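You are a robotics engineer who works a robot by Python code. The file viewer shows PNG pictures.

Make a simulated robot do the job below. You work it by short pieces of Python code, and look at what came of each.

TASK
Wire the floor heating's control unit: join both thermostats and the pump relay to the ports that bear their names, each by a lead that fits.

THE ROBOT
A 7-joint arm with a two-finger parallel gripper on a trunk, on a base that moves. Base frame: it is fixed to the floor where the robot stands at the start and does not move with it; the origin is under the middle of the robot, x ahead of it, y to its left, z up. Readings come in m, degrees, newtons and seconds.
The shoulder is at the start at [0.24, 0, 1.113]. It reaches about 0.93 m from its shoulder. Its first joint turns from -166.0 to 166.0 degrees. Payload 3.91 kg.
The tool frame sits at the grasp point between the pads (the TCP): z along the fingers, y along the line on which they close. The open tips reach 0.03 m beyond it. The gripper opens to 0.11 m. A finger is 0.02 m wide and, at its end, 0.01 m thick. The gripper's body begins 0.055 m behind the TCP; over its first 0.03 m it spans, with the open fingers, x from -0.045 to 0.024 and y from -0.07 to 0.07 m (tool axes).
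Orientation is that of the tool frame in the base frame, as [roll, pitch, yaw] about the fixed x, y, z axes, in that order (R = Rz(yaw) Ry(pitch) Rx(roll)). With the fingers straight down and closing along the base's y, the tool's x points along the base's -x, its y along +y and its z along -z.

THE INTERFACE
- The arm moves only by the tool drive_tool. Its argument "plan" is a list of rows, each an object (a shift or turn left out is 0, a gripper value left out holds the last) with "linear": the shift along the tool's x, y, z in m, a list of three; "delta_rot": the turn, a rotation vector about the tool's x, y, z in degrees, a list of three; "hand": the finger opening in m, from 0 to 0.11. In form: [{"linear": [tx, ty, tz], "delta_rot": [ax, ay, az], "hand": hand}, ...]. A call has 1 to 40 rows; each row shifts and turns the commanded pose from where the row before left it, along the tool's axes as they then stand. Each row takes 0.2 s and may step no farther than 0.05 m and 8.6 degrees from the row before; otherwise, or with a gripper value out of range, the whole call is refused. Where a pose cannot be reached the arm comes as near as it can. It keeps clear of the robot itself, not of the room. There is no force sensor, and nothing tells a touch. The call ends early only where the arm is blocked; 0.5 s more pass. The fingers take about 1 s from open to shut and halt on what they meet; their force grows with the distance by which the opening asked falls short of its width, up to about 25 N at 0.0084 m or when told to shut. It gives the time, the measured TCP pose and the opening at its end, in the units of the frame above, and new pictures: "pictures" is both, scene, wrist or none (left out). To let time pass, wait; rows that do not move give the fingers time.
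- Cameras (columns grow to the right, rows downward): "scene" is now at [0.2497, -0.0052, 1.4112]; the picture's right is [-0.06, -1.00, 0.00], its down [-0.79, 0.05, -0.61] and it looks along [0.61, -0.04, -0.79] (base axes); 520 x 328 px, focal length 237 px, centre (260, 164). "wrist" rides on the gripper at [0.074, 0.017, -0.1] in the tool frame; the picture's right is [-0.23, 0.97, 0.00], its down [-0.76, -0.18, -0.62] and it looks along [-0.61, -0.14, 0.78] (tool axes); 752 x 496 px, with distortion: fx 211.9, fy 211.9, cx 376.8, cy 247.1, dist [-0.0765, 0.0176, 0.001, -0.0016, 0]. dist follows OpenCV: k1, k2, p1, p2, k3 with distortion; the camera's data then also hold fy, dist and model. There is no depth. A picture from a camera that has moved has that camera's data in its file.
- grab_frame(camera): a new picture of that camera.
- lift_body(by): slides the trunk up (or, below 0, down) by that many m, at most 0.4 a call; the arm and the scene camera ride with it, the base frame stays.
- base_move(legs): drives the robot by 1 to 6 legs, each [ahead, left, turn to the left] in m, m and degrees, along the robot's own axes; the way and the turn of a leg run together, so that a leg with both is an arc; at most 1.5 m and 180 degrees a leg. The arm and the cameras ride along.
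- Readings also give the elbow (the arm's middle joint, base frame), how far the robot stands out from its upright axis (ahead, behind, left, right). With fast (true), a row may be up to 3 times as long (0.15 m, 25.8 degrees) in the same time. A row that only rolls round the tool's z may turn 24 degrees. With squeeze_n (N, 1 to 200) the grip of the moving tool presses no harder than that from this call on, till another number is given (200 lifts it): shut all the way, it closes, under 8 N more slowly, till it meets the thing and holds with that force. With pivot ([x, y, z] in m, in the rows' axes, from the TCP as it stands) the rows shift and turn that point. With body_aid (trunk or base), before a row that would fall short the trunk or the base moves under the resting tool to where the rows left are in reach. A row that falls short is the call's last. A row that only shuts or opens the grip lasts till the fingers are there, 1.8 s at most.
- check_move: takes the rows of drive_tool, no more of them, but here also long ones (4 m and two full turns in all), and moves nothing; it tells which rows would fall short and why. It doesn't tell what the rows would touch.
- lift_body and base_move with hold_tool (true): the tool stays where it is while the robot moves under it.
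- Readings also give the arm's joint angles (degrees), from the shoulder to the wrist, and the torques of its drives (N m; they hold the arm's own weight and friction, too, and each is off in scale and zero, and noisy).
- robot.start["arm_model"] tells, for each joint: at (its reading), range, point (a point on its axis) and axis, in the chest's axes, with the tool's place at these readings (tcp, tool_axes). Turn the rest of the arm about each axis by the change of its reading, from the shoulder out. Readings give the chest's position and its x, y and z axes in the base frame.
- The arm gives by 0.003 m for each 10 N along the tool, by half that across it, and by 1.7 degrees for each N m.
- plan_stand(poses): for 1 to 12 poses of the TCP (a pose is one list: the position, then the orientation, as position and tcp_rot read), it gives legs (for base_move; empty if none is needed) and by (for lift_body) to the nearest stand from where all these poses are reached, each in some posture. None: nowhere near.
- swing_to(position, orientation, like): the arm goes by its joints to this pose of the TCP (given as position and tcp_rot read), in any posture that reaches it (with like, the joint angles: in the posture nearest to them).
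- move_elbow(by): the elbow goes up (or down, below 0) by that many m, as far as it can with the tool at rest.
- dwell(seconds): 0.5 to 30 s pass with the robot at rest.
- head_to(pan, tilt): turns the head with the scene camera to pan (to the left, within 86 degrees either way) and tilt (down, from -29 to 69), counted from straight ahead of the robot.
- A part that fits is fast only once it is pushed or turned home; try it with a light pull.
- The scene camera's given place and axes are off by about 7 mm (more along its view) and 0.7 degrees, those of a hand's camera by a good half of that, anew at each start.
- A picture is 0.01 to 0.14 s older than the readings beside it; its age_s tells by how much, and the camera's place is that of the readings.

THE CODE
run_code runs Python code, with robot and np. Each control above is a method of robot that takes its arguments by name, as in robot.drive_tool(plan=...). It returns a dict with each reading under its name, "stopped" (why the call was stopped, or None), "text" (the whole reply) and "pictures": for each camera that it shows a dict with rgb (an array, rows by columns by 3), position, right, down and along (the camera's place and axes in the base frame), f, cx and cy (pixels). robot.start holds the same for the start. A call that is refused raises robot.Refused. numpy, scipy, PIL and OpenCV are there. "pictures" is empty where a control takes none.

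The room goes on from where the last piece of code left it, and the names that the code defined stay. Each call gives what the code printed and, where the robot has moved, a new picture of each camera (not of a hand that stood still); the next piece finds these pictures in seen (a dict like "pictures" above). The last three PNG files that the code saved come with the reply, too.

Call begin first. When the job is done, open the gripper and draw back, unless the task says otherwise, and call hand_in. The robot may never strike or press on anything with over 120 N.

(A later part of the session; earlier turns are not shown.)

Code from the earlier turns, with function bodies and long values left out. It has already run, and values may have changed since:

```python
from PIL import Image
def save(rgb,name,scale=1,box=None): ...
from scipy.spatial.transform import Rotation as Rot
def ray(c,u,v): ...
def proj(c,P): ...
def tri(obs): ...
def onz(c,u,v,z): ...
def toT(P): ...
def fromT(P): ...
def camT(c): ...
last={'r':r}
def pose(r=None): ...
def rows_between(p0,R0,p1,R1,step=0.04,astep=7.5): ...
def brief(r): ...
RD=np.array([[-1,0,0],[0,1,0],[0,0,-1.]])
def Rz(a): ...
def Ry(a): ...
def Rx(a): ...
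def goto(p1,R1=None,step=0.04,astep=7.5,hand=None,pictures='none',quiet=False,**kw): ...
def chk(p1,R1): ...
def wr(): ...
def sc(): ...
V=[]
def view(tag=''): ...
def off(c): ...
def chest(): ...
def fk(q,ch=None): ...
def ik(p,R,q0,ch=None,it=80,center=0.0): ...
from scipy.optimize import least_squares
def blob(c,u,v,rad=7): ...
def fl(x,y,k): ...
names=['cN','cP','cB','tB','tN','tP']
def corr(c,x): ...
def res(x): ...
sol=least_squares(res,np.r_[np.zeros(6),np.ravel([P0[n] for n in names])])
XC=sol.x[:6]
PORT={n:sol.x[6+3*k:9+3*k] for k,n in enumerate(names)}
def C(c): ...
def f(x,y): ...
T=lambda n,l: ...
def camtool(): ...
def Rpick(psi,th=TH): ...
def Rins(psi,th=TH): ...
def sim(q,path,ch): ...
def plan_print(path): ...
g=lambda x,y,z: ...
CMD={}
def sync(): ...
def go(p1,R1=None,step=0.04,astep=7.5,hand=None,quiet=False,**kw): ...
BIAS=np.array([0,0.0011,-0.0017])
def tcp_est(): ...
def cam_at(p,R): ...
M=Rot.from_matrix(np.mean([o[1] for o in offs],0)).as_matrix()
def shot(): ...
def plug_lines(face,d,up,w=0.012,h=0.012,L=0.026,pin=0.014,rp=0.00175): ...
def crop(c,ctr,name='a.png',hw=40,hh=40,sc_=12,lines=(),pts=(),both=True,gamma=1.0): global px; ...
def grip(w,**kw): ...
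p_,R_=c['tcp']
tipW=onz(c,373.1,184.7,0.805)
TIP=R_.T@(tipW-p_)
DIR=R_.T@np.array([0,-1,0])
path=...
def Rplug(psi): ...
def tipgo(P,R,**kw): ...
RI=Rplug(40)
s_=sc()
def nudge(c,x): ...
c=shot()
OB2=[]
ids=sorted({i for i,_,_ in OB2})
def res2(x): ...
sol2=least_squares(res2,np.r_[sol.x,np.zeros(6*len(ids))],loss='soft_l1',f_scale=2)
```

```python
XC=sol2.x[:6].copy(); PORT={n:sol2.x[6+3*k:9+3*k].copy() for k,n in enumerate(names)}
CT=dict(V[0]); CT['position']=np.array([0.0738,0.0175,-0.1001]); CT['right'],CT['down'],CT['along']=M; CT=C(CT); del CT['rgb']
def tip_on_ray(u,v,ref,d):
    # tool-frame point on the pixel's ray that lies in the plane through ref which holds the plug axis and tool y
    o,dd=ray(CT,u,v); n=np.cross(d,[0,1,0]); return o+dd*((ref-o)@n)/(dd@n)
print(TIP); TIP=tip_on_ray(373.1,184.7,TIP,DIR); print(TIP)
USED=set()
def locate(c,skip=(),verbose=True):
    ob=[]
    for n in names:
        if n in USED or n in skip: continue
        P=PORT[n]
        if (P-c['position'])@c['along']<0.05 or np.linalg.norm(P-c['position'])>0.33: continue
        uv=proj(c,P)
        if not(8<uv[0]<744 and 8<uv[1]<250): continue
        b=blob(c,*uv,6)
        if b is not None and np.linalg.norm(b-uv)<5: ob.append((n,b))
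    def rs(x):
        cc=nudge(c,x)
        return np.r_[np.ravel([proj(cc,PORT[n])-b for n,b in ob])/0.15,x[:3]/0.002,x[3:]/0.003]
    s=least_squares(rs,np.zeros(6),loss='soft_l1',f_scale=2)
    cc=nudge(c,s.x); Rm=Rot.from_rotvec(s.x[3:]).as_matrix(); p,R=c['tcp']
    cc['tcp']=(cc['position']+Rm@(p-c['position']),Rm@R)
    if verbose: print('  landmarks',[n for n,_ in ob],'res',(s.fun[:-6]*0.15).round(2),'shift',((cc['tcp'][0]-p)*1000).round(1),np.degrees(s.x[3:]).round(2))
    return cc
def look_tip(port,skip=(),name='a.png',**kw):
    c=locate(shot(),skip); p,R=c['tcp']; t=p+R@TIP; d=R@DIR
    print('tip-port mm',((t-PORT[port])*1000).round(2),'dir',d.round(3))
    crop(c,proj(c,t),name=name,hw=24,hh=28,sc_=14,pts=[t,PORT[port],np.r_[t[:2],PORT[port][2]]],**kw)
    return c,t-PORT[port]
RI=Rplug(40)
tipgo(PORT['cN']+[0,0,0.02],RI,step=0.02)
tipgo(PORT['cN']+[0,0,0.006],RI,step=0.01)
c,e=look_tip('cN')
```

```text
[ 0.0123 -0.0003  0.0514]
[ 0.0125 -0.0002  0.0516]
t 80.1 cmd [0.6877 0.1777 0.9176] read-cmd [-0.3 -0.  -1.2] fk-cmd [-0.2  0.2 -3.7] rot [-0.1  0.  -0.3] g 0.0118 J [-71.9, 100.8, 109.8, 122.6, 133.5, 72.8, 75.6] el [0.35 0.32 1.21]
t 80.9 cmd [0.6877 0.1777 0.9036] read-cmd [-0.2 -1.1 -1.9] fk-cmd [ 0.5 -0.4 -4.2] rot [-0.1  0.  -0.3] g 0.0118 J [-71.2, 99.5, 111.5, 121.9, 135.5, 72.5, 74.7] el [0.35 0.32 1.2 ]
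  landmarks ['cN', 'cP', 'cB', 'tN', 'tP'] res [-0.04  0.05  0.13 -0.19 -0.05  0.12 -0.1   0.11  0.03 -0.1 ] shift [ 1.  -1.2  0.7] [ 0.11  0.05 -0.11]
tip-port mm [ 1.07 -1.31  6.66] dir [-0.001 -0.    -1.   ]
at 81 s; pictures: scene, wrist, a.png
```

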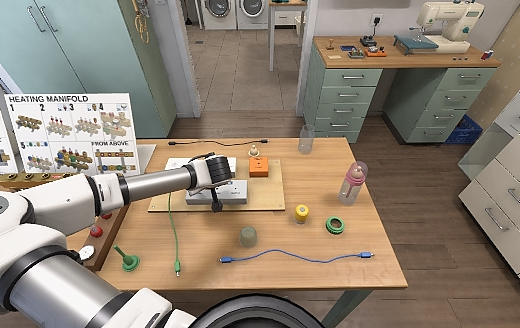

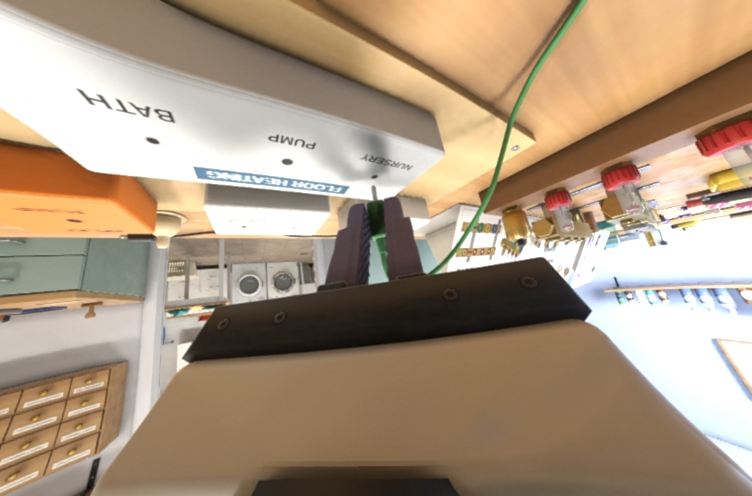

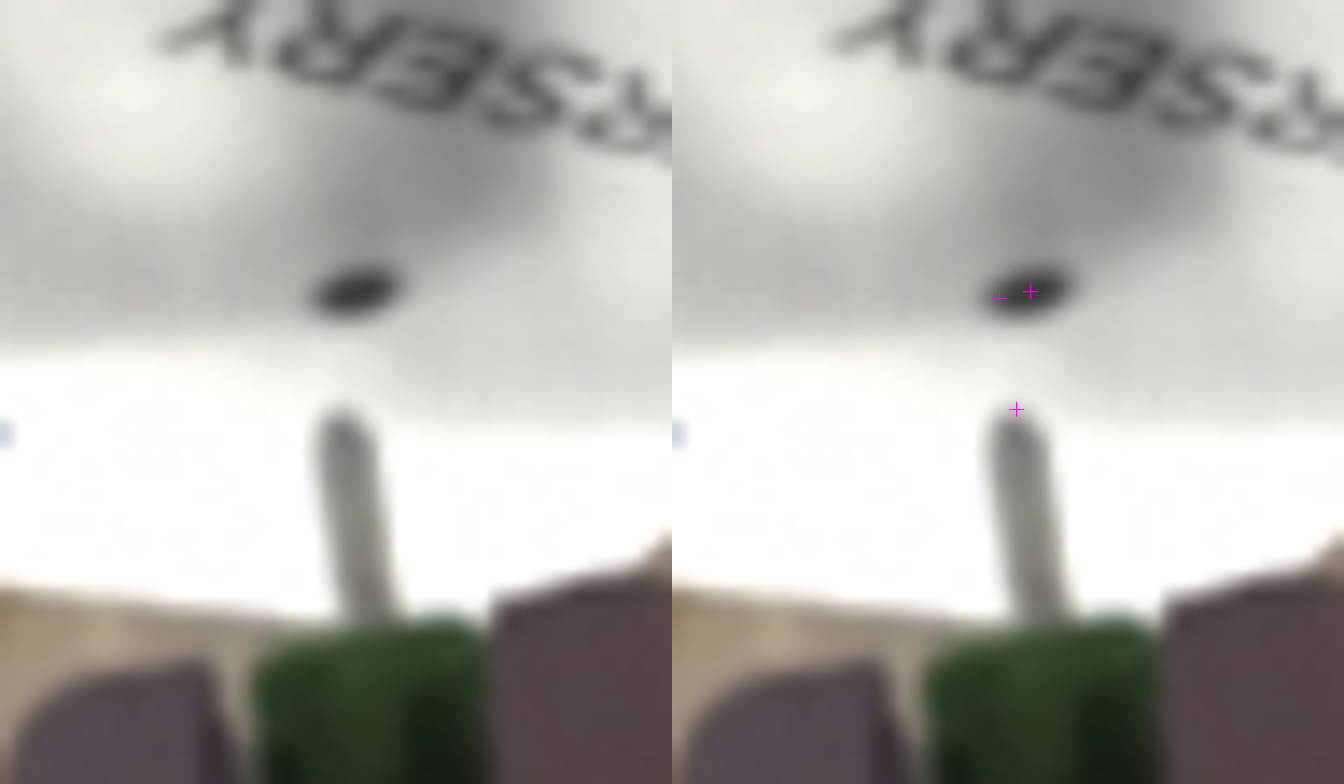

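```python
def rel(d,**kw): return go(CMD['p']+np.array(d)/1000.,quiet=True,**kw)
def state(port,skip=()):
    c=locate(shot(),skip,verbose=False); p,R=c['tcp']; t=p+R@TIP; e=(t-PORT[port])*1000
    print('cmd',CMD['p'],'tip-port',e.round(2),'read-cmd',((pose()[0]-CMD['p'])*1000).round(1),'tq',last['r']['joint torques'],'g',last['r']['grip_width'])
    return c,e
rel([-e[0]*1000,-e[1]*1000,-3.0]); c,e=state('cN',skip=['cN'])
rel([-e[0],-e[1],-1.5]); c,e=state('cN',skip=['cN'])
ims=[crop(c,(374,188),name=None,hw=18,hh=22,sc_=12)]
z0=e[2];cz=CMD['p'][2]
for k in range(3):
    rel([0,0,-2]); c,e=state('cN',skip=['cN']); ims.append(crop(c,(374,188),name=None,hw=18,hh=22,sc_=12))
    if e[2]-(z0+(CMD['p'][2]-cz)*1000)>1.5: print('held up'); break
Image.fromarray(np.hstack(ims)).save('a.png')
```

```text
cmd [0.6866 0.179  0.9006] tip-port [ 0.27 -0.07  3.86] read-cmd [ 1.  -0.3 -1.9] tq [-2.08, 12.8, -10.1, 1.07, 0.89, 0.12, -0.05] g 0.0118
cmd [0.6864 0.179  0.8991] tip-port [ 0.41 -0.    2.28] read-cmd [ 1.3 -0.6 -2.1] tq [-1.79, 12.45, -10.03, 1.09, 0.86, 0.08, -0.08] g 0.0118
cmd [0.6864 0.179  0.8971] tip-port [0.08 0.07 0.1 ] read-cmd [ 1.2 -1.2 -1.4] tq [-1.63, 12.8, -9.92, 0.86, 0.89, 0.04, -0.05] g 0.0118
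cmd [0.6864 0.179  0.8951] tip-port [-0.53  0.13 -1.97] read-cmd [ 0.4 -0.6 -2.4] tq [-1.39, 12.37, -9.91, 1.11, 0.81, 0.17, -0.08] g 0.0118
cmd [0.6864 0.179  0.8931] tip-port [-0.04  0.33 -2.51] read-cmd [ 1.  -0.6 -0.7] tq [-1.14, 11.83, -8.52, 0.79, 0.48, -0.14, -0.07] g 0.0118
at 83 s; pictures: scene, wrist, a.png
```

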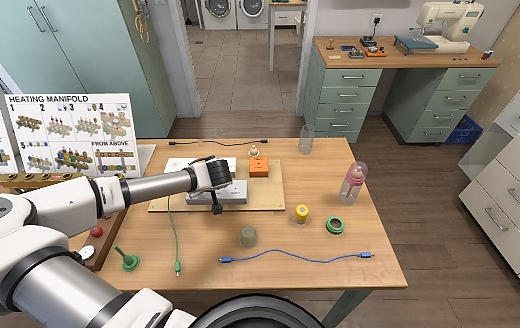

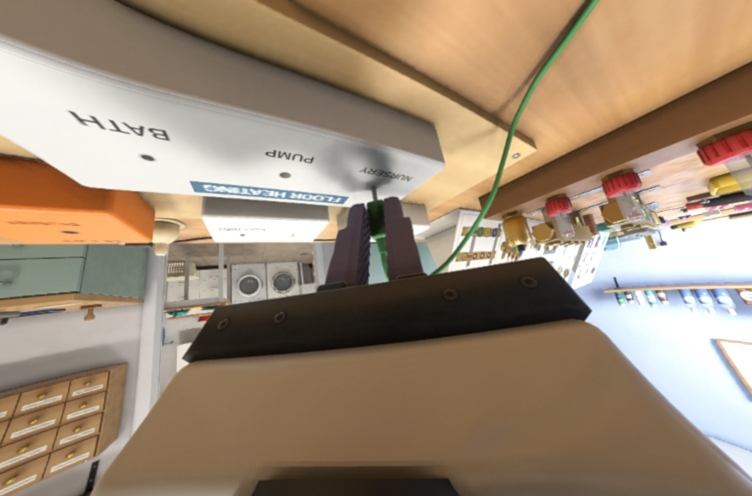

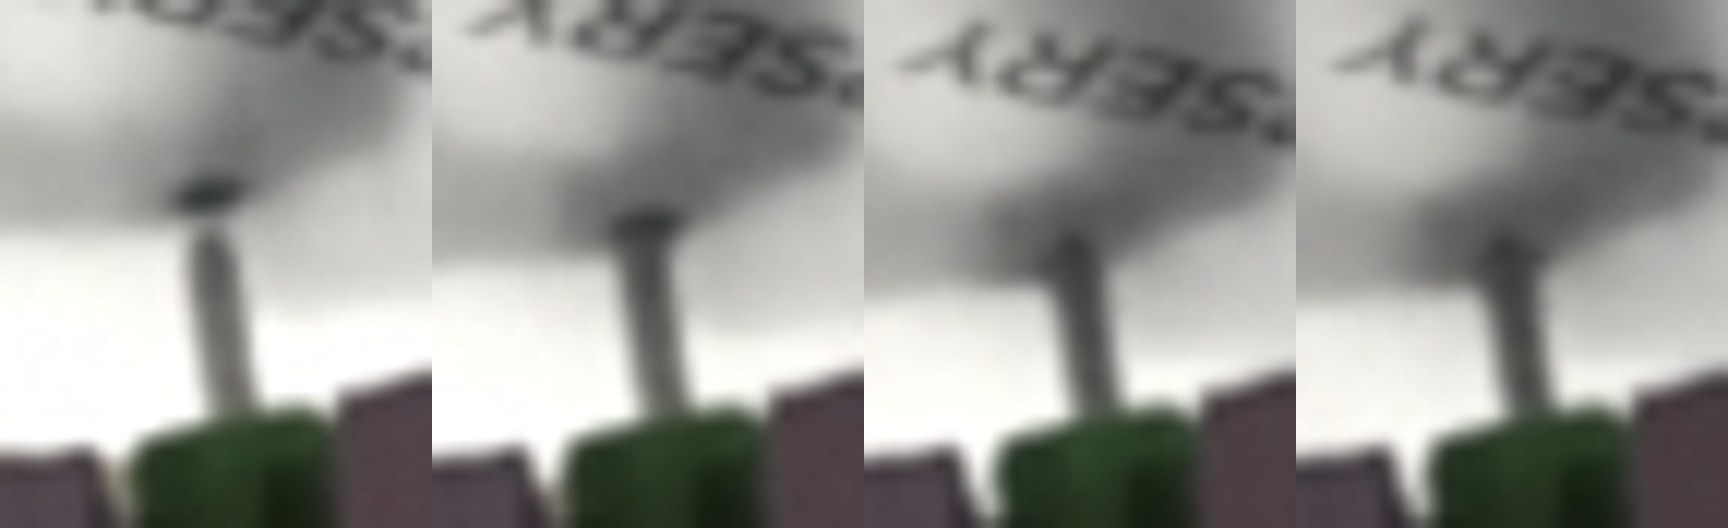

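```python
rel([0,0,6])
side=np.array([-np.sin(np.radians(40)),np.cos(np.radians(40)),0]); fwd=np.array([np.cos(np.radians(40)),np.sin(np.radians(40)),0])
rel(-7*side); ims=[]
c,e=state('cN'); z0=e[2];cz=CMD['p'][2]
for k in range(7):
    rel([0,0,-1]); c,e=state('cN')
    if e[2]-(z0+(CMD['p'][2]-cz)*1000)>1.6: print('held up'); break
crop(c,(378,188),hw=22,hh=22,sc_=18,pts=[PORT['cN'],c['tcp'][0]+c['tcp'][1]@TIP]);print(px(0,0))
```

```text
cmd [0.6909 0.1737 0.8991] tip-port [ 4.13 -4.56  2.93] read-cmd [ 1.2  0.2 -0.3] tq [-1.51, 12.53, -10.51, 1.0, 0.82, 0.18, -0.09] g 0.0118
cmd [0.6909 0.1737 0.8981] tip-port [ 4.49 -4.97  1.28] read-cmd [ 2.  -0.  -1.7] tq [-1.15, 12.63, -9.93, 1.01, 0.85, 0.12, -0.08] g 0.0118
cmd [0.6909 0.1737 0.8971] tip-port [ 4.6  -4.98  0.25] read-cmd [ 1.8  0.9 -2.4] tq [-1.4, 12.68, -10.25, 0.84, 0.86, 0.02, -0.05] g 0.0118
cmd [0.6909 0.1737 0.8961] tip-port [ 4.01 -4.89  0.14] read-cmd [ 1.7  0.8 -1.4] tq [-1.72, 12.96, -10.01, 1.19, 0.82, 0.07, -0.02] g 0.0118
cmd [0.6909 0.1737 0.8951] tip-port [ 3.55 -5.01 -1.58] read-cmd [-0.7 -0.1 -2.5] tq [-1.48, 12.42, -9.43, 1.14, 0.72, 0.16, -0.06] g 0.0118
cmd [0.6909 0.1737 0.8941] tip-port [ 3.41 -4.8  -1.28] read-cmd [-0.3 -0.1 -1.6] tq [-1.28, 11.96, -9.34, 0.99, 0.53, -0.08, 0.05] g 0.0118
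cmd [0.6909 0.1737 0.8931] tip-port [ 0.5  -5.35  0.01] read-cmd [-0.3 -0.1 -0.7] tq [-2.01, 11.36, -8.34, 1.37, 0.19, -0.16, -0.07] g 0.0118
held up
(355.5, 165.5)
at 87 s; pictures: scene, wrist, a.png
```

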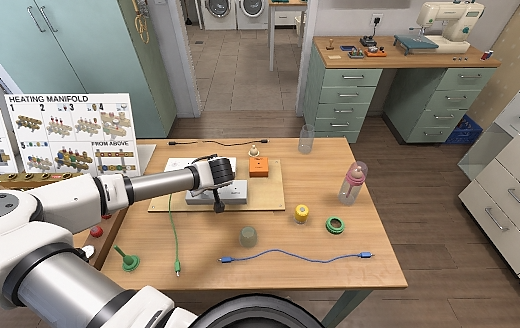

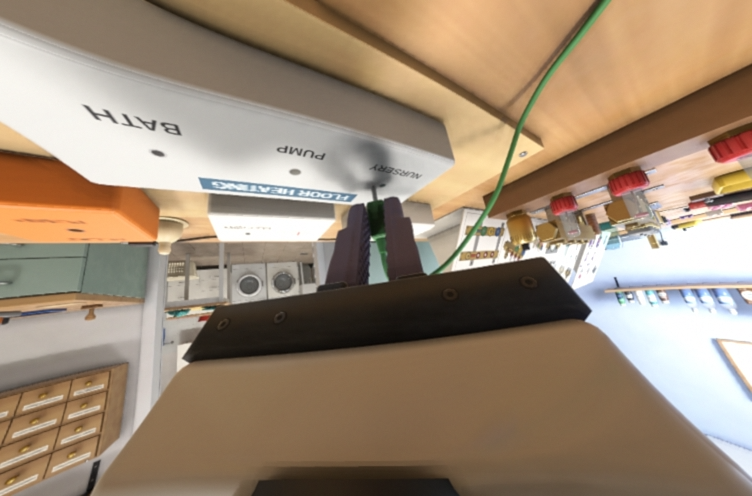

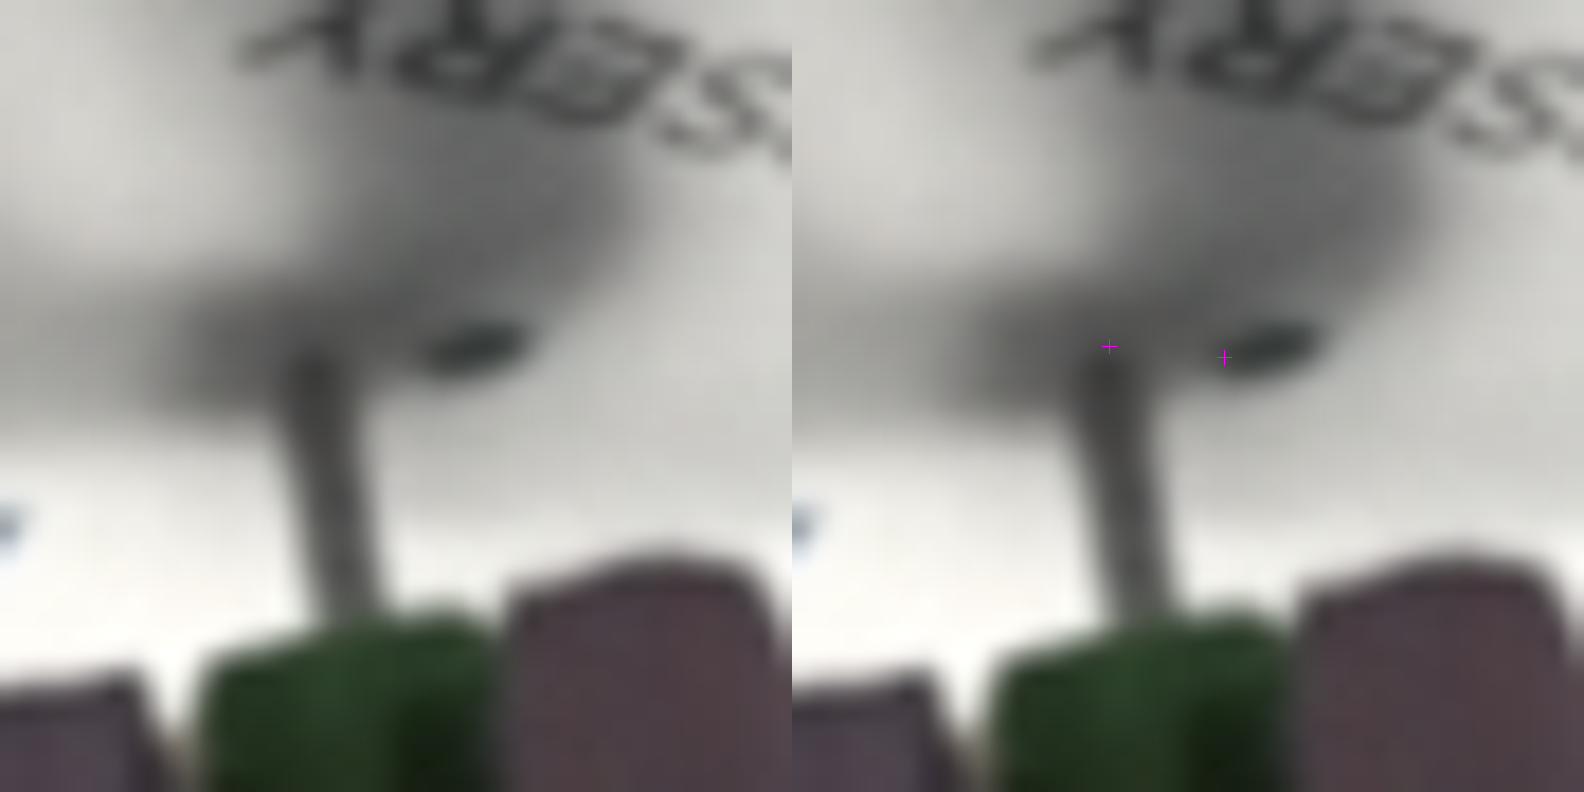

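```python
def locate(c,skip=(),verbose=True,extra=()):
    ob=list(extra)
    for n in names:
        if n in USED or n in skip or n in [k for k,_ in extra]: continue
        P=PORT[n]
        if (P-c['position'])@c['along']<0.05 or np.linalg.norm(P-c['position'])>0.33: continue
        uv=proj(c,P)
        if not(8<uv[0]<744 and 8<uv[1]<250): continue
        b=blob(c,*uv,5)
        if b is not None and np.linalg.norm(b-uv)<4.5: ob.append((n,b))
    def rs(x):
        cc=nudge(c,x)
        return np.r_[np.ravel([proj(cc,PORT[n])-b for n,b in ob])/0.15,x[:3]/0.002,x[3:]/0.003]
    s=least_squares(rs,np.zeros(6),loss='soft_l1',f_scale=2)
    cc=nudge(c,s.x); Rm=Rot.from_rotvec(s.x[3:]).as_matrix(); p,R=c['tcp']
    cc['tcp']=(cc['position']+Rm@(p-c['position']),Rm@R); cc['ob']=ob
    if verbose or (len(ob) and np.abs(s.fun[:-6]*0.15).max()>0.7): print('  landmarks',[n for n,_ in ob],'res',(s.fun[:-6]*0.15).round(2),'shift',((cc['tcp'][0]-p)*1000).round(1),np.degrees(s.x[3:]).round(2))
    return cc
c=shot(); c['position']=c['position']+[0,0,0.001]; c['tcp']=(c['tcp'][0]+[0,0,0.001],c['tcp'][1])
c=locate(c,extra=[('cN',np.array([382.06,184.9]))])
p_,R_=c['tcp']; print((p_+R_@TIP-PORT['cN'])*1000)
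tw=onz(c,373.1,184.9,PORT['cN'][2]); TIP2=R_.T@(tw-p_); print(TIP,TIP2,(R_@(TIP2-TIP))*1000)
Image.fromarray(crop(c,(290,195),hw=150,hh=55,sc_=5,name=None,both=False,pts=list(PORT.values()))).save('a.png')
```

```text
landmarks ['cN', 'cP', 'cB', 'tN', 'tP'] res [-0.07  0.05  0.37  0.05 -0.1  -0.06 -0.6  -0.08  0.12  0.06] shift [ 1.2 -0.9  1.6] [ 0.08  0.05 -0.06]
[ 4.3229 -4.8425 -1.872 ]
[ 0.0125 -0.0002  0.0516] [0.0137 0.0001 0.0481] [-2.6148 -1.763   1.872 ]
at 87 s; pictures: a.png
```

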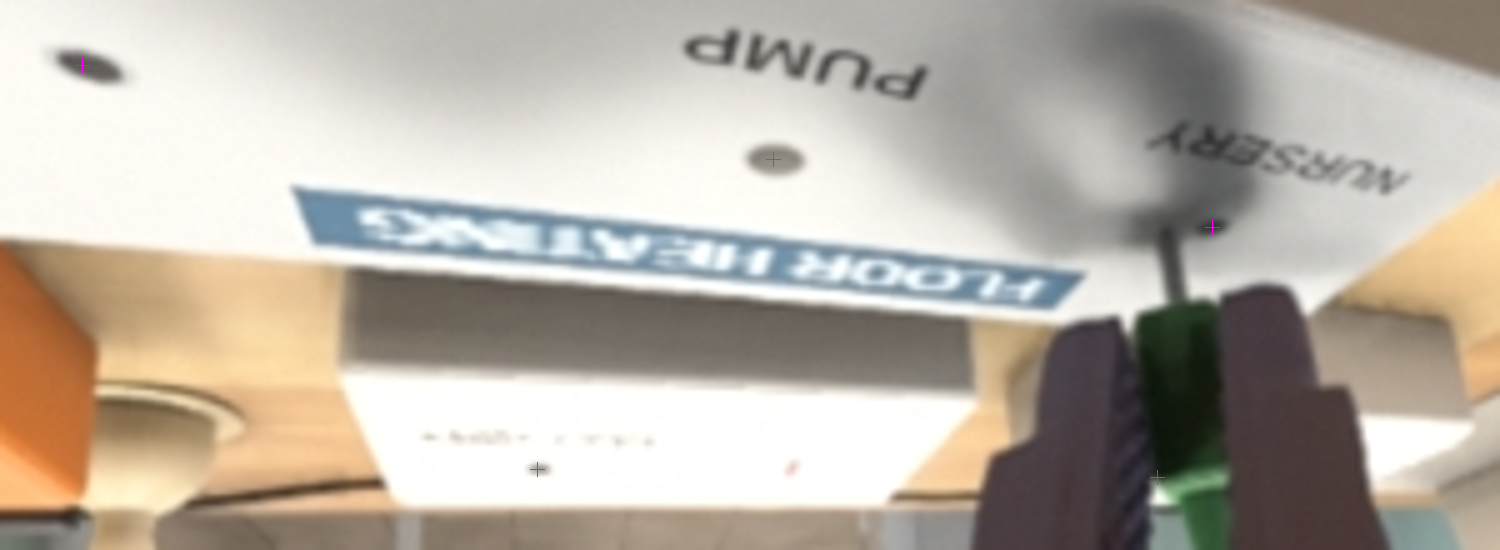

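```python
TIP1=TIP.copy(); TIP=TIP1+0.8*(TIP2-TIP1)
rel([0,0,5]); c,e=state('cN',skip=['cN'])
rel([-e[0],-e[1],0]); c,e=state('cN',skip=['cN'])
rel([-e[0],-e[1],1.2-e[2]]); c,e=state('cN',skip=['cN'])
def descend(port,n,dz=2,lim=1.6,skip=None):
    global c,e
    ims=[crop(c,(374,188),name=None,hw=14,hh=22,sc_=10)]
    z0=e[2];cz=CMD['p'][2]
    for k in range(n):
        rel([0,0,-dz]); c,e=state(port,skip=[port]); ims.append(crop(c,(374,188),name=None,hw=14,hh=22,sc_=10))
        if e[2]-(z0+(CMD['p'][2]-cz)*1000)>lim: print('held up'); break
    Image.fromarray(np.hstack(ims[-6:])).save('a.png')
descend('cN',5)
```

```text
cmd [0.6909 0.1737 0.8981] tip-port [ 1.77 -5.76  2.4 ] read-cmd [-0.5 -0.4 -1.8] tq [-1.22, 13.19, -10.4, 1.02, 0.71, 0.24, -0.06] g 0.0118
cmd [0.6891 0.1794 0.8981] tip-port [ 0.38 -0.35  2.71] read-cmd [ 0.9  0.5 -2.7] tq [-1.95, 13.43, -9.83, 1.25, 0.94, 0.02, -0.01] g 0.0118
cmd [0.6887 0.1798 0.8966] tip-port [ 0.3  -0.02  1.09] read-cmd [ 2.1 -0.7 -2.5] tq [-1.51, 12.52, -10.32, 0.74, 0.86, 0.09, -0.04] g 0.0118
cmd [0.6887 0.1798 0.8946] tip-port [ 0.24  0.09 -0.6 ] read-cmd [ 2.1 -0.6 -1.6] tq [-1.53, 12.53, -10.03, 0.87, 0.92, 0.11, -0.02] g 0.0118
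cmd [0.6887 0.1798 0.8926] tip-port [-0.52  0.37 -2.45] read-cmd [ 0.3 -0.4 -1.7] tq [-0.8, 12.83, -10.43, 0.78, 0.82, -0.24, 0.05] g 0.0118
cmd [0.6887 0.1798 0.8906] tip-port [-0.74  0.42 -3.53] read-cmd [ 0.6  0.5 -0.5] tq [-0.33, 12.48, -10.08, 0.7, 0.97, -0.34, -0.07] g 0.0118
cmd [0.6887 0.1798 0.8886] tip-port [-0.55  0.54 -4.97] read-cmd [0.2 0.2 0.3] tq [-0.5, 11.52, -9.34, 0.64, 0.79, -0.44, -0.11] g 0.0118
held up
at 91 s; pictures: scene, wrist, a.png
```

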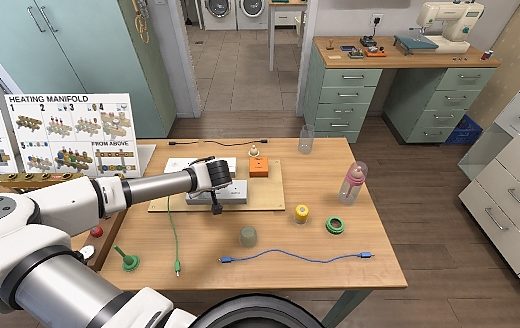

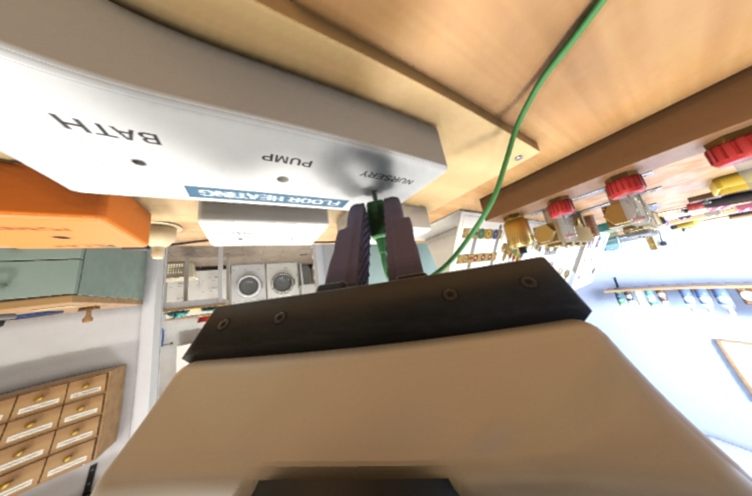

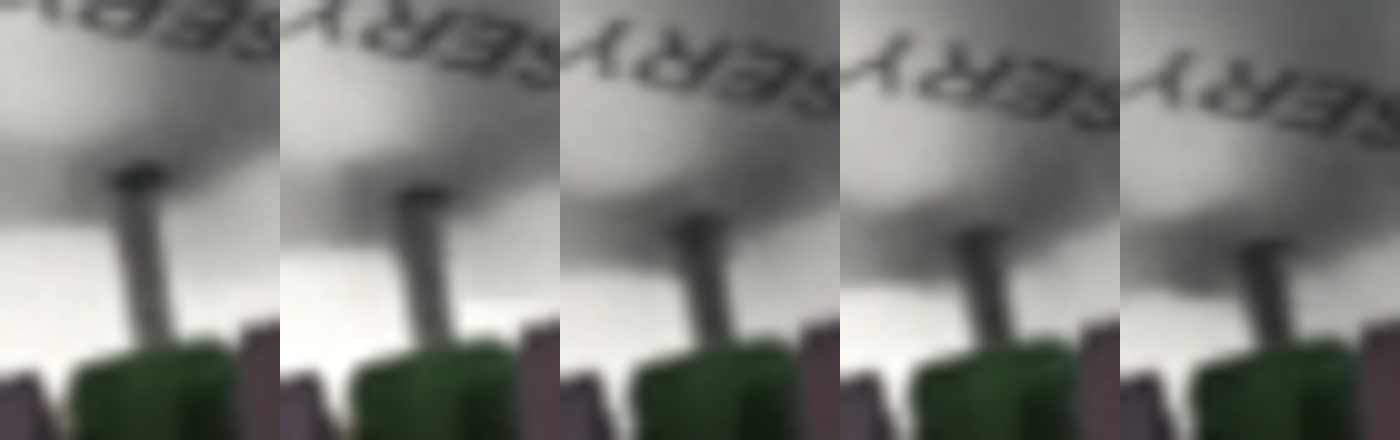

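```python
rel([-0.8,0.2,0]); c,e=state('cN',skip=['cN'])
descend('cN',7,lim=3.0)
```

```text
cmd [0.6879 0.18   0.8886] tip-port [ 0.56  0.64 -5.96] read-cmd [ 0.9 -0.1  0.2] tq [-1.58, 11.71, -8.73, 1.4, 0.36, -0.45, -0.08] g 0.0118
cmd [0.6879 0.18   0.8866] tip-port [-0.99  0.74 -7.04] read-cmd [ 1.4 -0.5 -1.1] tq [-0.91, 11.6, -9.07, 1.11, 0.55, -0.34, -0.12] g 0.0118
cmd [0.6879 0.18   0.8846] tip-port [-1.16  0.6  -8.63] read-cmd [ 1.7 -0.1  1. ] tq [-0.38, 11.29, -8.51, 1.09, 0.32, -0.25, -0.12] g 0.0118
cmd [0.6879 0.18   0.8826] tip-port [ -2.46   1.47 -17.06] read-cmd [ 1.6 -0.6  3.2] tq [-0.5, 10.52, -7.41, 1.26, -0.17, -0.5, -0.13] g 0.0118
cmd [0.6879 0.18   0.8806] tip-port [ -2.14   1.67 -18.12] read-cmd [ 0.7 -1.7  3.2] tq [-0.2, 9.52, -6.45, 1.18, -0.44, -0.61, -0.11] g 0.0118
cmd [0.6879 0.18   0.8786] tip-port [ -2.2    1.31 -19.05] read-cmd [ 0.8 -0.5  4.1] tq [-0.28, 9.33, -5.3, 1.73, -0.83, -0.81, -0.13] g 0.0118
cmd [0.6879 0.18   0.8766] tip-port [ -2.55   1.54 -21.46] read-cmd [ 0.5 -0.4  2.3] tq [-0.4, 9.66, -6.53, 1.58, -0.37, -0.76, -0.07] g 0.0118
t 94.4 cmd [0.6879 0.18   0.8746] read-cmd [ 1.6 -0.1  5.4] fk-cmd [ 1.3 -0.5  0.4] rot [ 0.6 -0.4 -0. ] g 0.0118 J [-70.2, 97.4, 114.6, 120.6, 139.6, 72.0, 72.9] el [0.36 0.32 1.19]
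cmd [0.6879 0.18   0.8746] tip-port [ -2.11   1.19 -22.61] read-cmd [ 1.6 -0.1  5.4] tq [0.01, 8.77, -5.07, 1.27, -0.94, -0.89, -0.08] g 0.0118
at 94 s; pictures: scene, wrist, a.png
```

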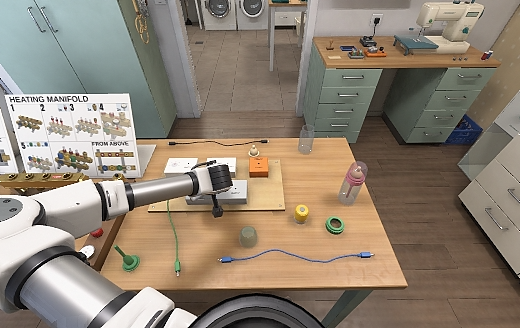

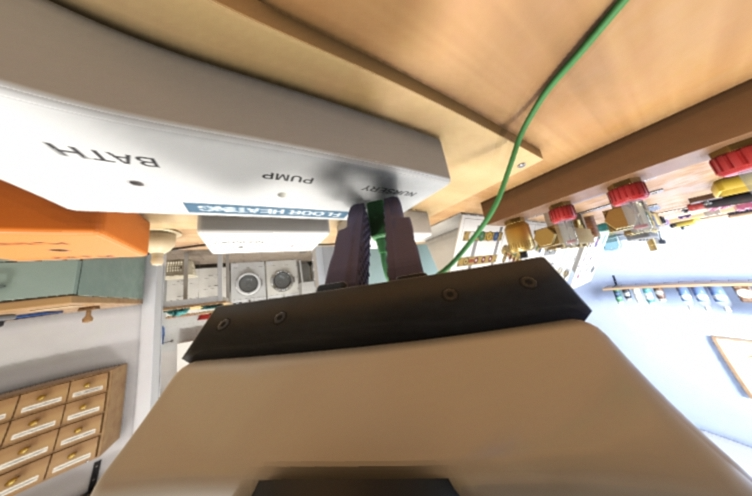

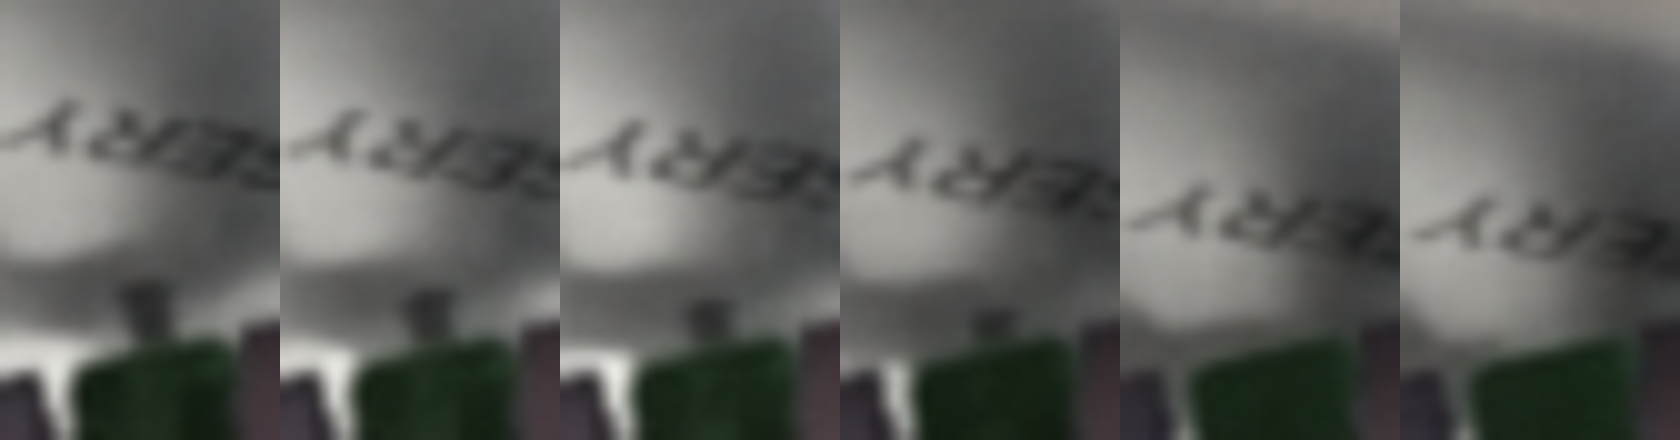

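```python
def shot_r():
    c0=view(); c=cam_at(*pose()); c['rgb']=c0['rgb']; c['tcp']=pose(); return c
def state(port,skip=()):
    c=locate(shot_r(),skip,verbose=False); p,R=c['tcp']; t=p+R@TIP; e=(t-PORT[port])*1000
    print('cmdz %.4f'%CMD['p'][2],'tip-port',e.round(2),'n',len(c['ob']),'read-cmd',((pose()[0]-CMD['p'])*1000).round(1),'tq',last['r']['joint torques'],'g',last['r']['grip_width'])
    return c,e
ims=[]
for dz in [0,-2,-1.5,5,3,2]:
    if dz: rel([0,0,dz])
    c,e=state('cN',skip=['cN']); ims.append(crop(c,(374,192),name=None,hw=18,hh=22,sc_=8,gamma=0.6))
Image.fromarray(np.hstack(ims)).save('a.png')
```

```text
landmarks ['cP', 'cB', 'tN', 'tP'] res [ 0.28 -0.09 -0.1   0.09 -2.28  0.08  0.1  -0.08] shift [-3.4  1.   1.5] [0.12 0.16 0.07]
cmdz 0.8746 tip-port [ -3.48   1.29 -12.65] n 4 read-cmd [ 1.6 -0.1  5.4] tq [0.01, 8.77, -5.07, 1.27, -0.94, -0.89, -0.08] g 0.0118
t 94.8 cmd [0.6879 0.18   0.8726] read-cmd [ 1.6 -0.2  7.4] fk-cmd [ 1.7 -0.   2.9] rot [ 0.7 -0.7 -0.3] g 0.0118 J [-70.2, 97.4, 114.6, 120.6, 139.8, 72.1, 72.7] el [0.36 0.32 1.19]
  landmarks ['cP', 'cB', 'tN', 'tP'] res [ 0.3  -0.19 -0.1   0.19 -1.33  0.12  0.09 -0.15] shift [-3.   1.1  1.3] [0.11 0.33 0.04]
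cmdz 0.8726 tip-port [ -2.89   1.34 -12.74] n 4 read-cmd [ 1.6 -0.2  7.4] tq [-0.17, 7.79, -3.78, 1.56, -1.39, -1.05, -0.08] g 0.0118
t 95.1 cmd [0.6879 0.18   0.8711] read-cmd [ 1.5 -0.1  8.8] fk-cmd [ 0.9 -0.8  3.2] rot [ 0.8 -0.8 -0.3] g 0.0118 J [-70.2, 97.3, 114.7, 120.7, 139.9, 72.1, 72.7] el [0.36 0.32 1.19]
  landmarks ['cP', 'cB', 'tN', 'tP'] res [ 0.32 -0.17 -0.11  0.17 -1.6   0.12  0.1  -0.14] shift [-3.2  1.   1.5] [0.15 0.32 0.13]
cmdz 0.8711 tip-port [ -3.13   1.37 -12.63] n 4 read-cmd [ 1.5 -0.1  8.8] tq [-0.27, 7.45, -3.0, 1.99, -1.76, -1.18, -0.04] g 0.0118
  landmarks ['cP', 'cB', 'tN', 'tP'] res [ 0.28 -0.12 -0.09  0.11 -1.71  0.14  0.1  -0.12] shift [-3.3  1.   1.4] [0.21 0.15 0.03]
cmdz 0.8761 tip-port [ -3.25   1.33 -12.66] n 4 read-cmd [ 1.6 -0.1  3.9] tq [-1.29, 10.25, -6.58, 2.03, -0.72, -0.85, 0.06] g 0.0118
  landmarks ['cP', 'cB', 'tN', 'tP'] res [ 0.29 -0.08 -0.11  0.1  -1.38  0.05  0.11 -0.09] shift [-3.   1.   1.3] [0.13 0.32 0.11]
cmdz 0.8791 tip-port [ -3.09   1.23 -12.87] n 4 read-cmd [1.7 0.1 1. ] tq [-1.95, 12.14, -8.56, 2.12, -0.31, -0.17, 0.05] g 0.0118
  landmarks ['cP', 'cB', 'tN', 'tP'] res [ 0.27 -0.02 -0.09  0.05 -1.4   0.    0.1  -0.05] shift [-2.8  0.9  1.1] [ 0.15  0.33 -0.02]
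cmdz 0.8811 tip-port [ -2.88   1.11 -12.93] n 4 read-cmd [ 1.8  0.2 -0.8] tq [-1.36, 13.12, -10.18, 1.71, 0.55, -0.11, 0.06] g 0.0118
at 96 s; pictures: scene, wrist, a.png
```

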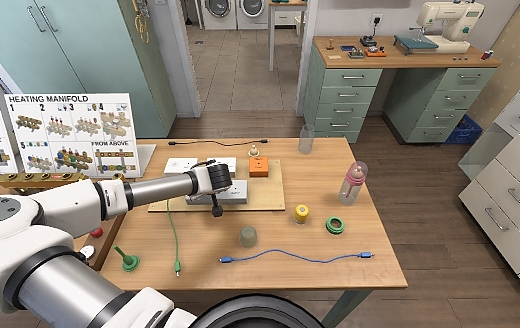

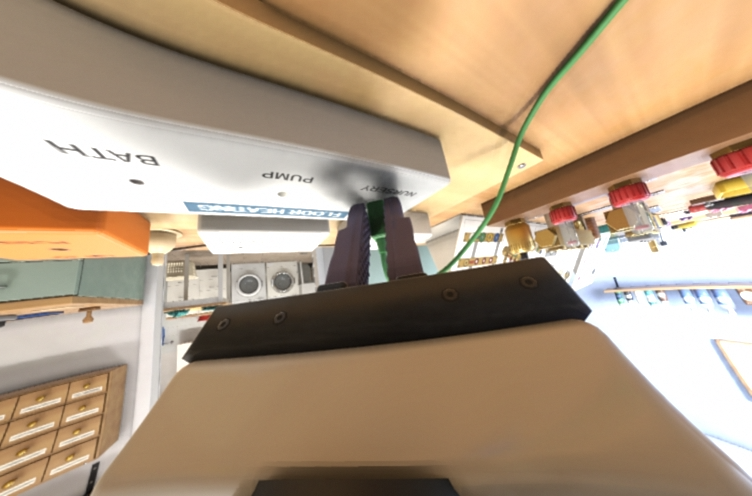

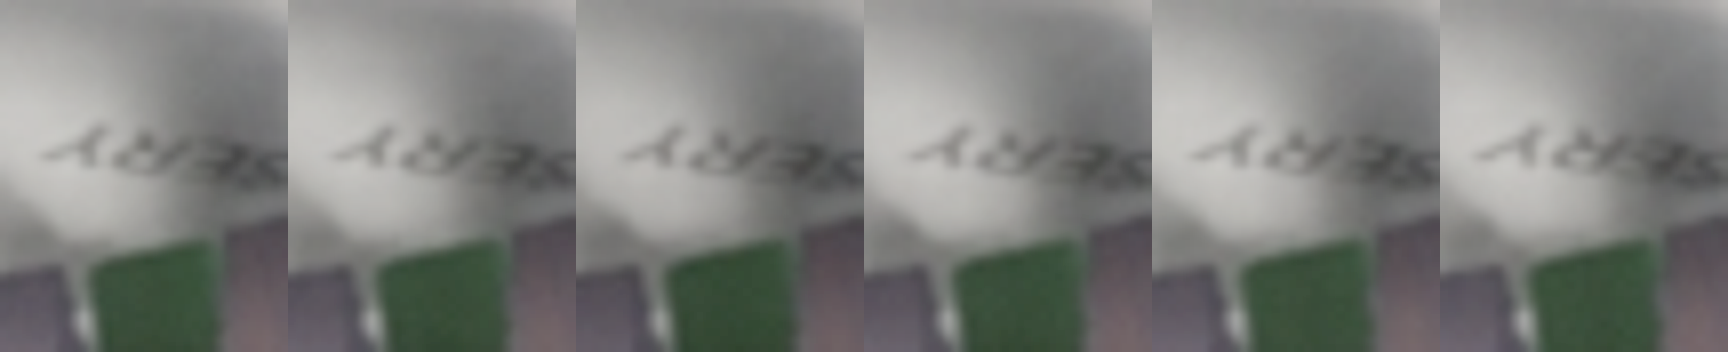

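```python
for dz in [2,1.5]:
    rel([0,0,dz]); c,e=state('cN',skip=['cN','tN'])
rel([0,0,-8]); c,e=state('cN',skip=['cN','tN'])
rel([0,0,5]); 
grip(0.03)
USED.add('cN')
R=CMD['R']; go(CMD['p']-0.03*R[:,2]-0.015*fwd,step=0.015)
c=shot_r(); crop(c,(374,190),hw=50,hh=45,sc_=9)
```

```text
cmdz 0.8831 tip-port [ -3.4    1.19 -12.72] n 3 read-cmd [ 1.9  0.3 -2.7] tq [-2.57, 14.27, -11.76, 1.72, 0.79, 0.45, 0.06] g 0.0118
t 97.2 cmd [0.6879 0.18   0.8846] read-cmd [ 1.2  0.7 -5.2] fk-cmd [ 1.  -0.1 -7.4] rot [-0.1  0.2 -0.3] g 0.0118 J [-70.4, 97.9, 114.2, 120.5, 138.1, 71.4, 73.6] el [0.35 0.32 1.19]
cmdz 0.8846 tip-port [ -2.75   1.04 -13.05] n 3 read-cmd [ 1.2  0.7 -5.2] tq [-2.11, 14.96, -13.51, 0.77, 1.86, 0.4, -0.01] g 0.0118
cmdz 0.8766 tip-port [ -3.3    1.28 -12.66] n 3 read-cmd [0.8 0.5 2.5] tq [-2.47, 11.71, -7.45, 1.36, -0.17, -0.1, -0.02] g 0.0118
grip 0.0301 None
t 99.9 cmd [0.6617 0.1579 0.9045] read-cmd [ 0.1 -0.2 -3. ] fk-cmd [ 0.6 -0.2  0.8] rot [ 0.2  0.  -0.1] g 0.0301 J [-71.9, 100.3, 111.2, 127.7, 136.2, 76.0, 71.1] el [0.34 0.33 1.2 ]
at 100 s; pictures: scene, wrist, a.png
```

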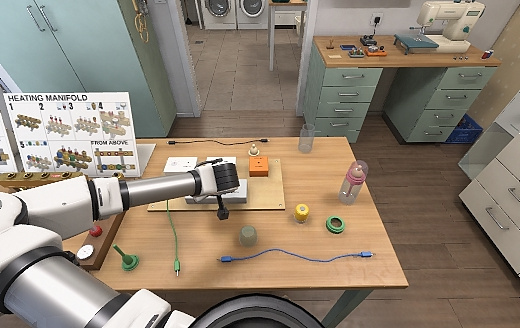

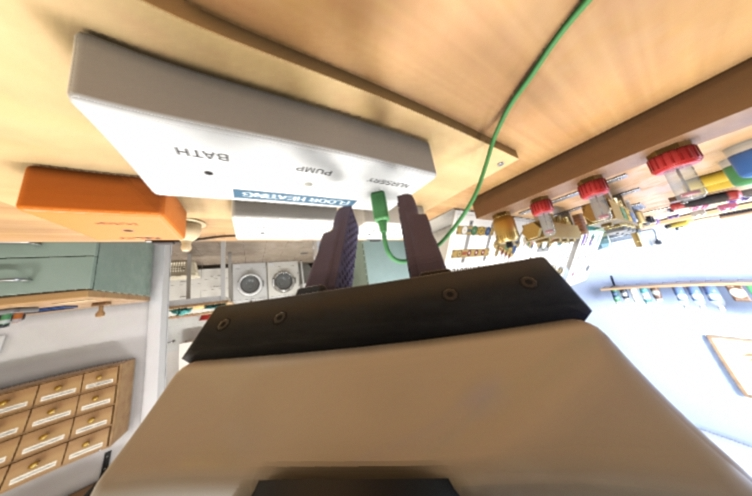

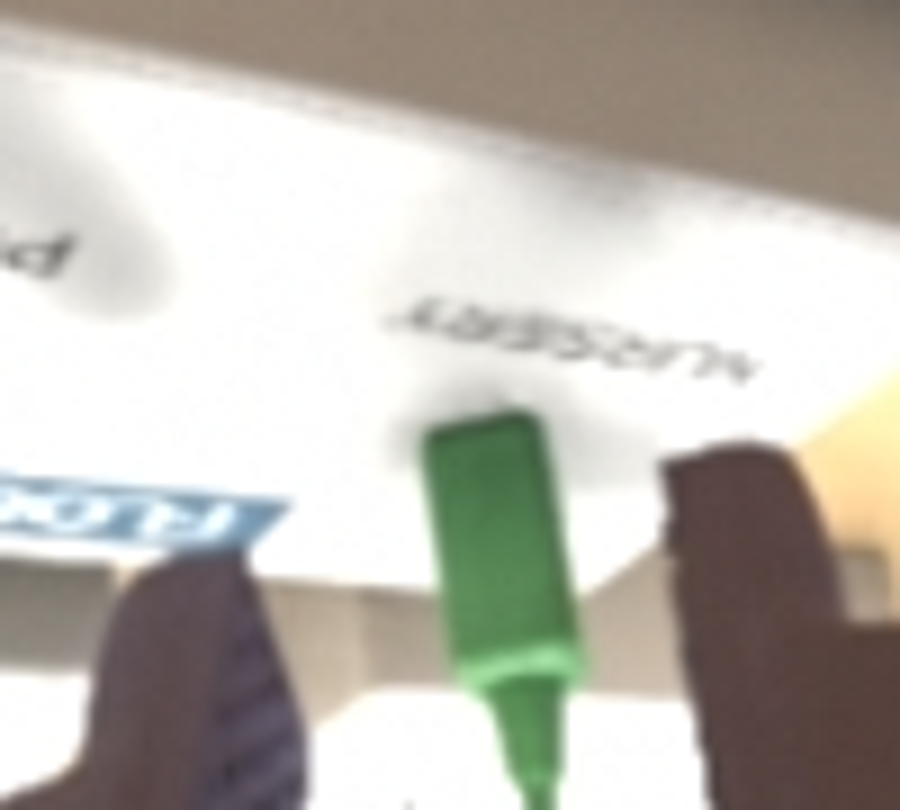

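```python
go([0.62,0.12,0.97],Rins(40),step=0.03)
c1=shot_r()
go([0.58,0.17,1.0],Rz(60)@RD)
c2=shot_r()
go([0.57,0.22,0.96],Rz(40)@Ry(15)@RD)
c3=shot_r()
save(np.vstack([x['rgb'][:300] for x in (c1,c2,c3)]),'a.png',1.5)
```

```text
t 101.0 cmd [0.62 0.12 0.97] read-cmd [-0.7  0.7 -1.3] fk-cmd [ 0.4  0.7 -0.3] rot [ 0.2  0.  -0.2] g 0.0301 J [-73.8, 106.5, 101.9, 138.0, 126.6, 82.6, 67.7] el [0.33 0.32 1.25]
t 102.7 cmd [0.58 0.17 1.  ] read-cmd [-0.3 -0.3 -0.4] fk-cmd [ 0.3 -0.3  1.1] rot [ 0.  -0.1 -0.5] g 0.0301 J [-85.7, 101.5, 88.3, 120.0, 79.2, 85.6, 85.8] el [0.26 0.34 1.23]
t 103.9 cmd [0.57 0.22 0.96] read-cmd [ 1.5 -0.7 -1.4] fk-cmd [ 0.4 -0.2  0.9] rot [-0.4 -0.1 -0.3] g 0.0301 J [-86.0, 94.4, 92.5, 106.9, 73.1, 93.4, 119.0] el [0.26 0.35 1.18]
at 104 s; pictures: scene, wrist, a.png
```

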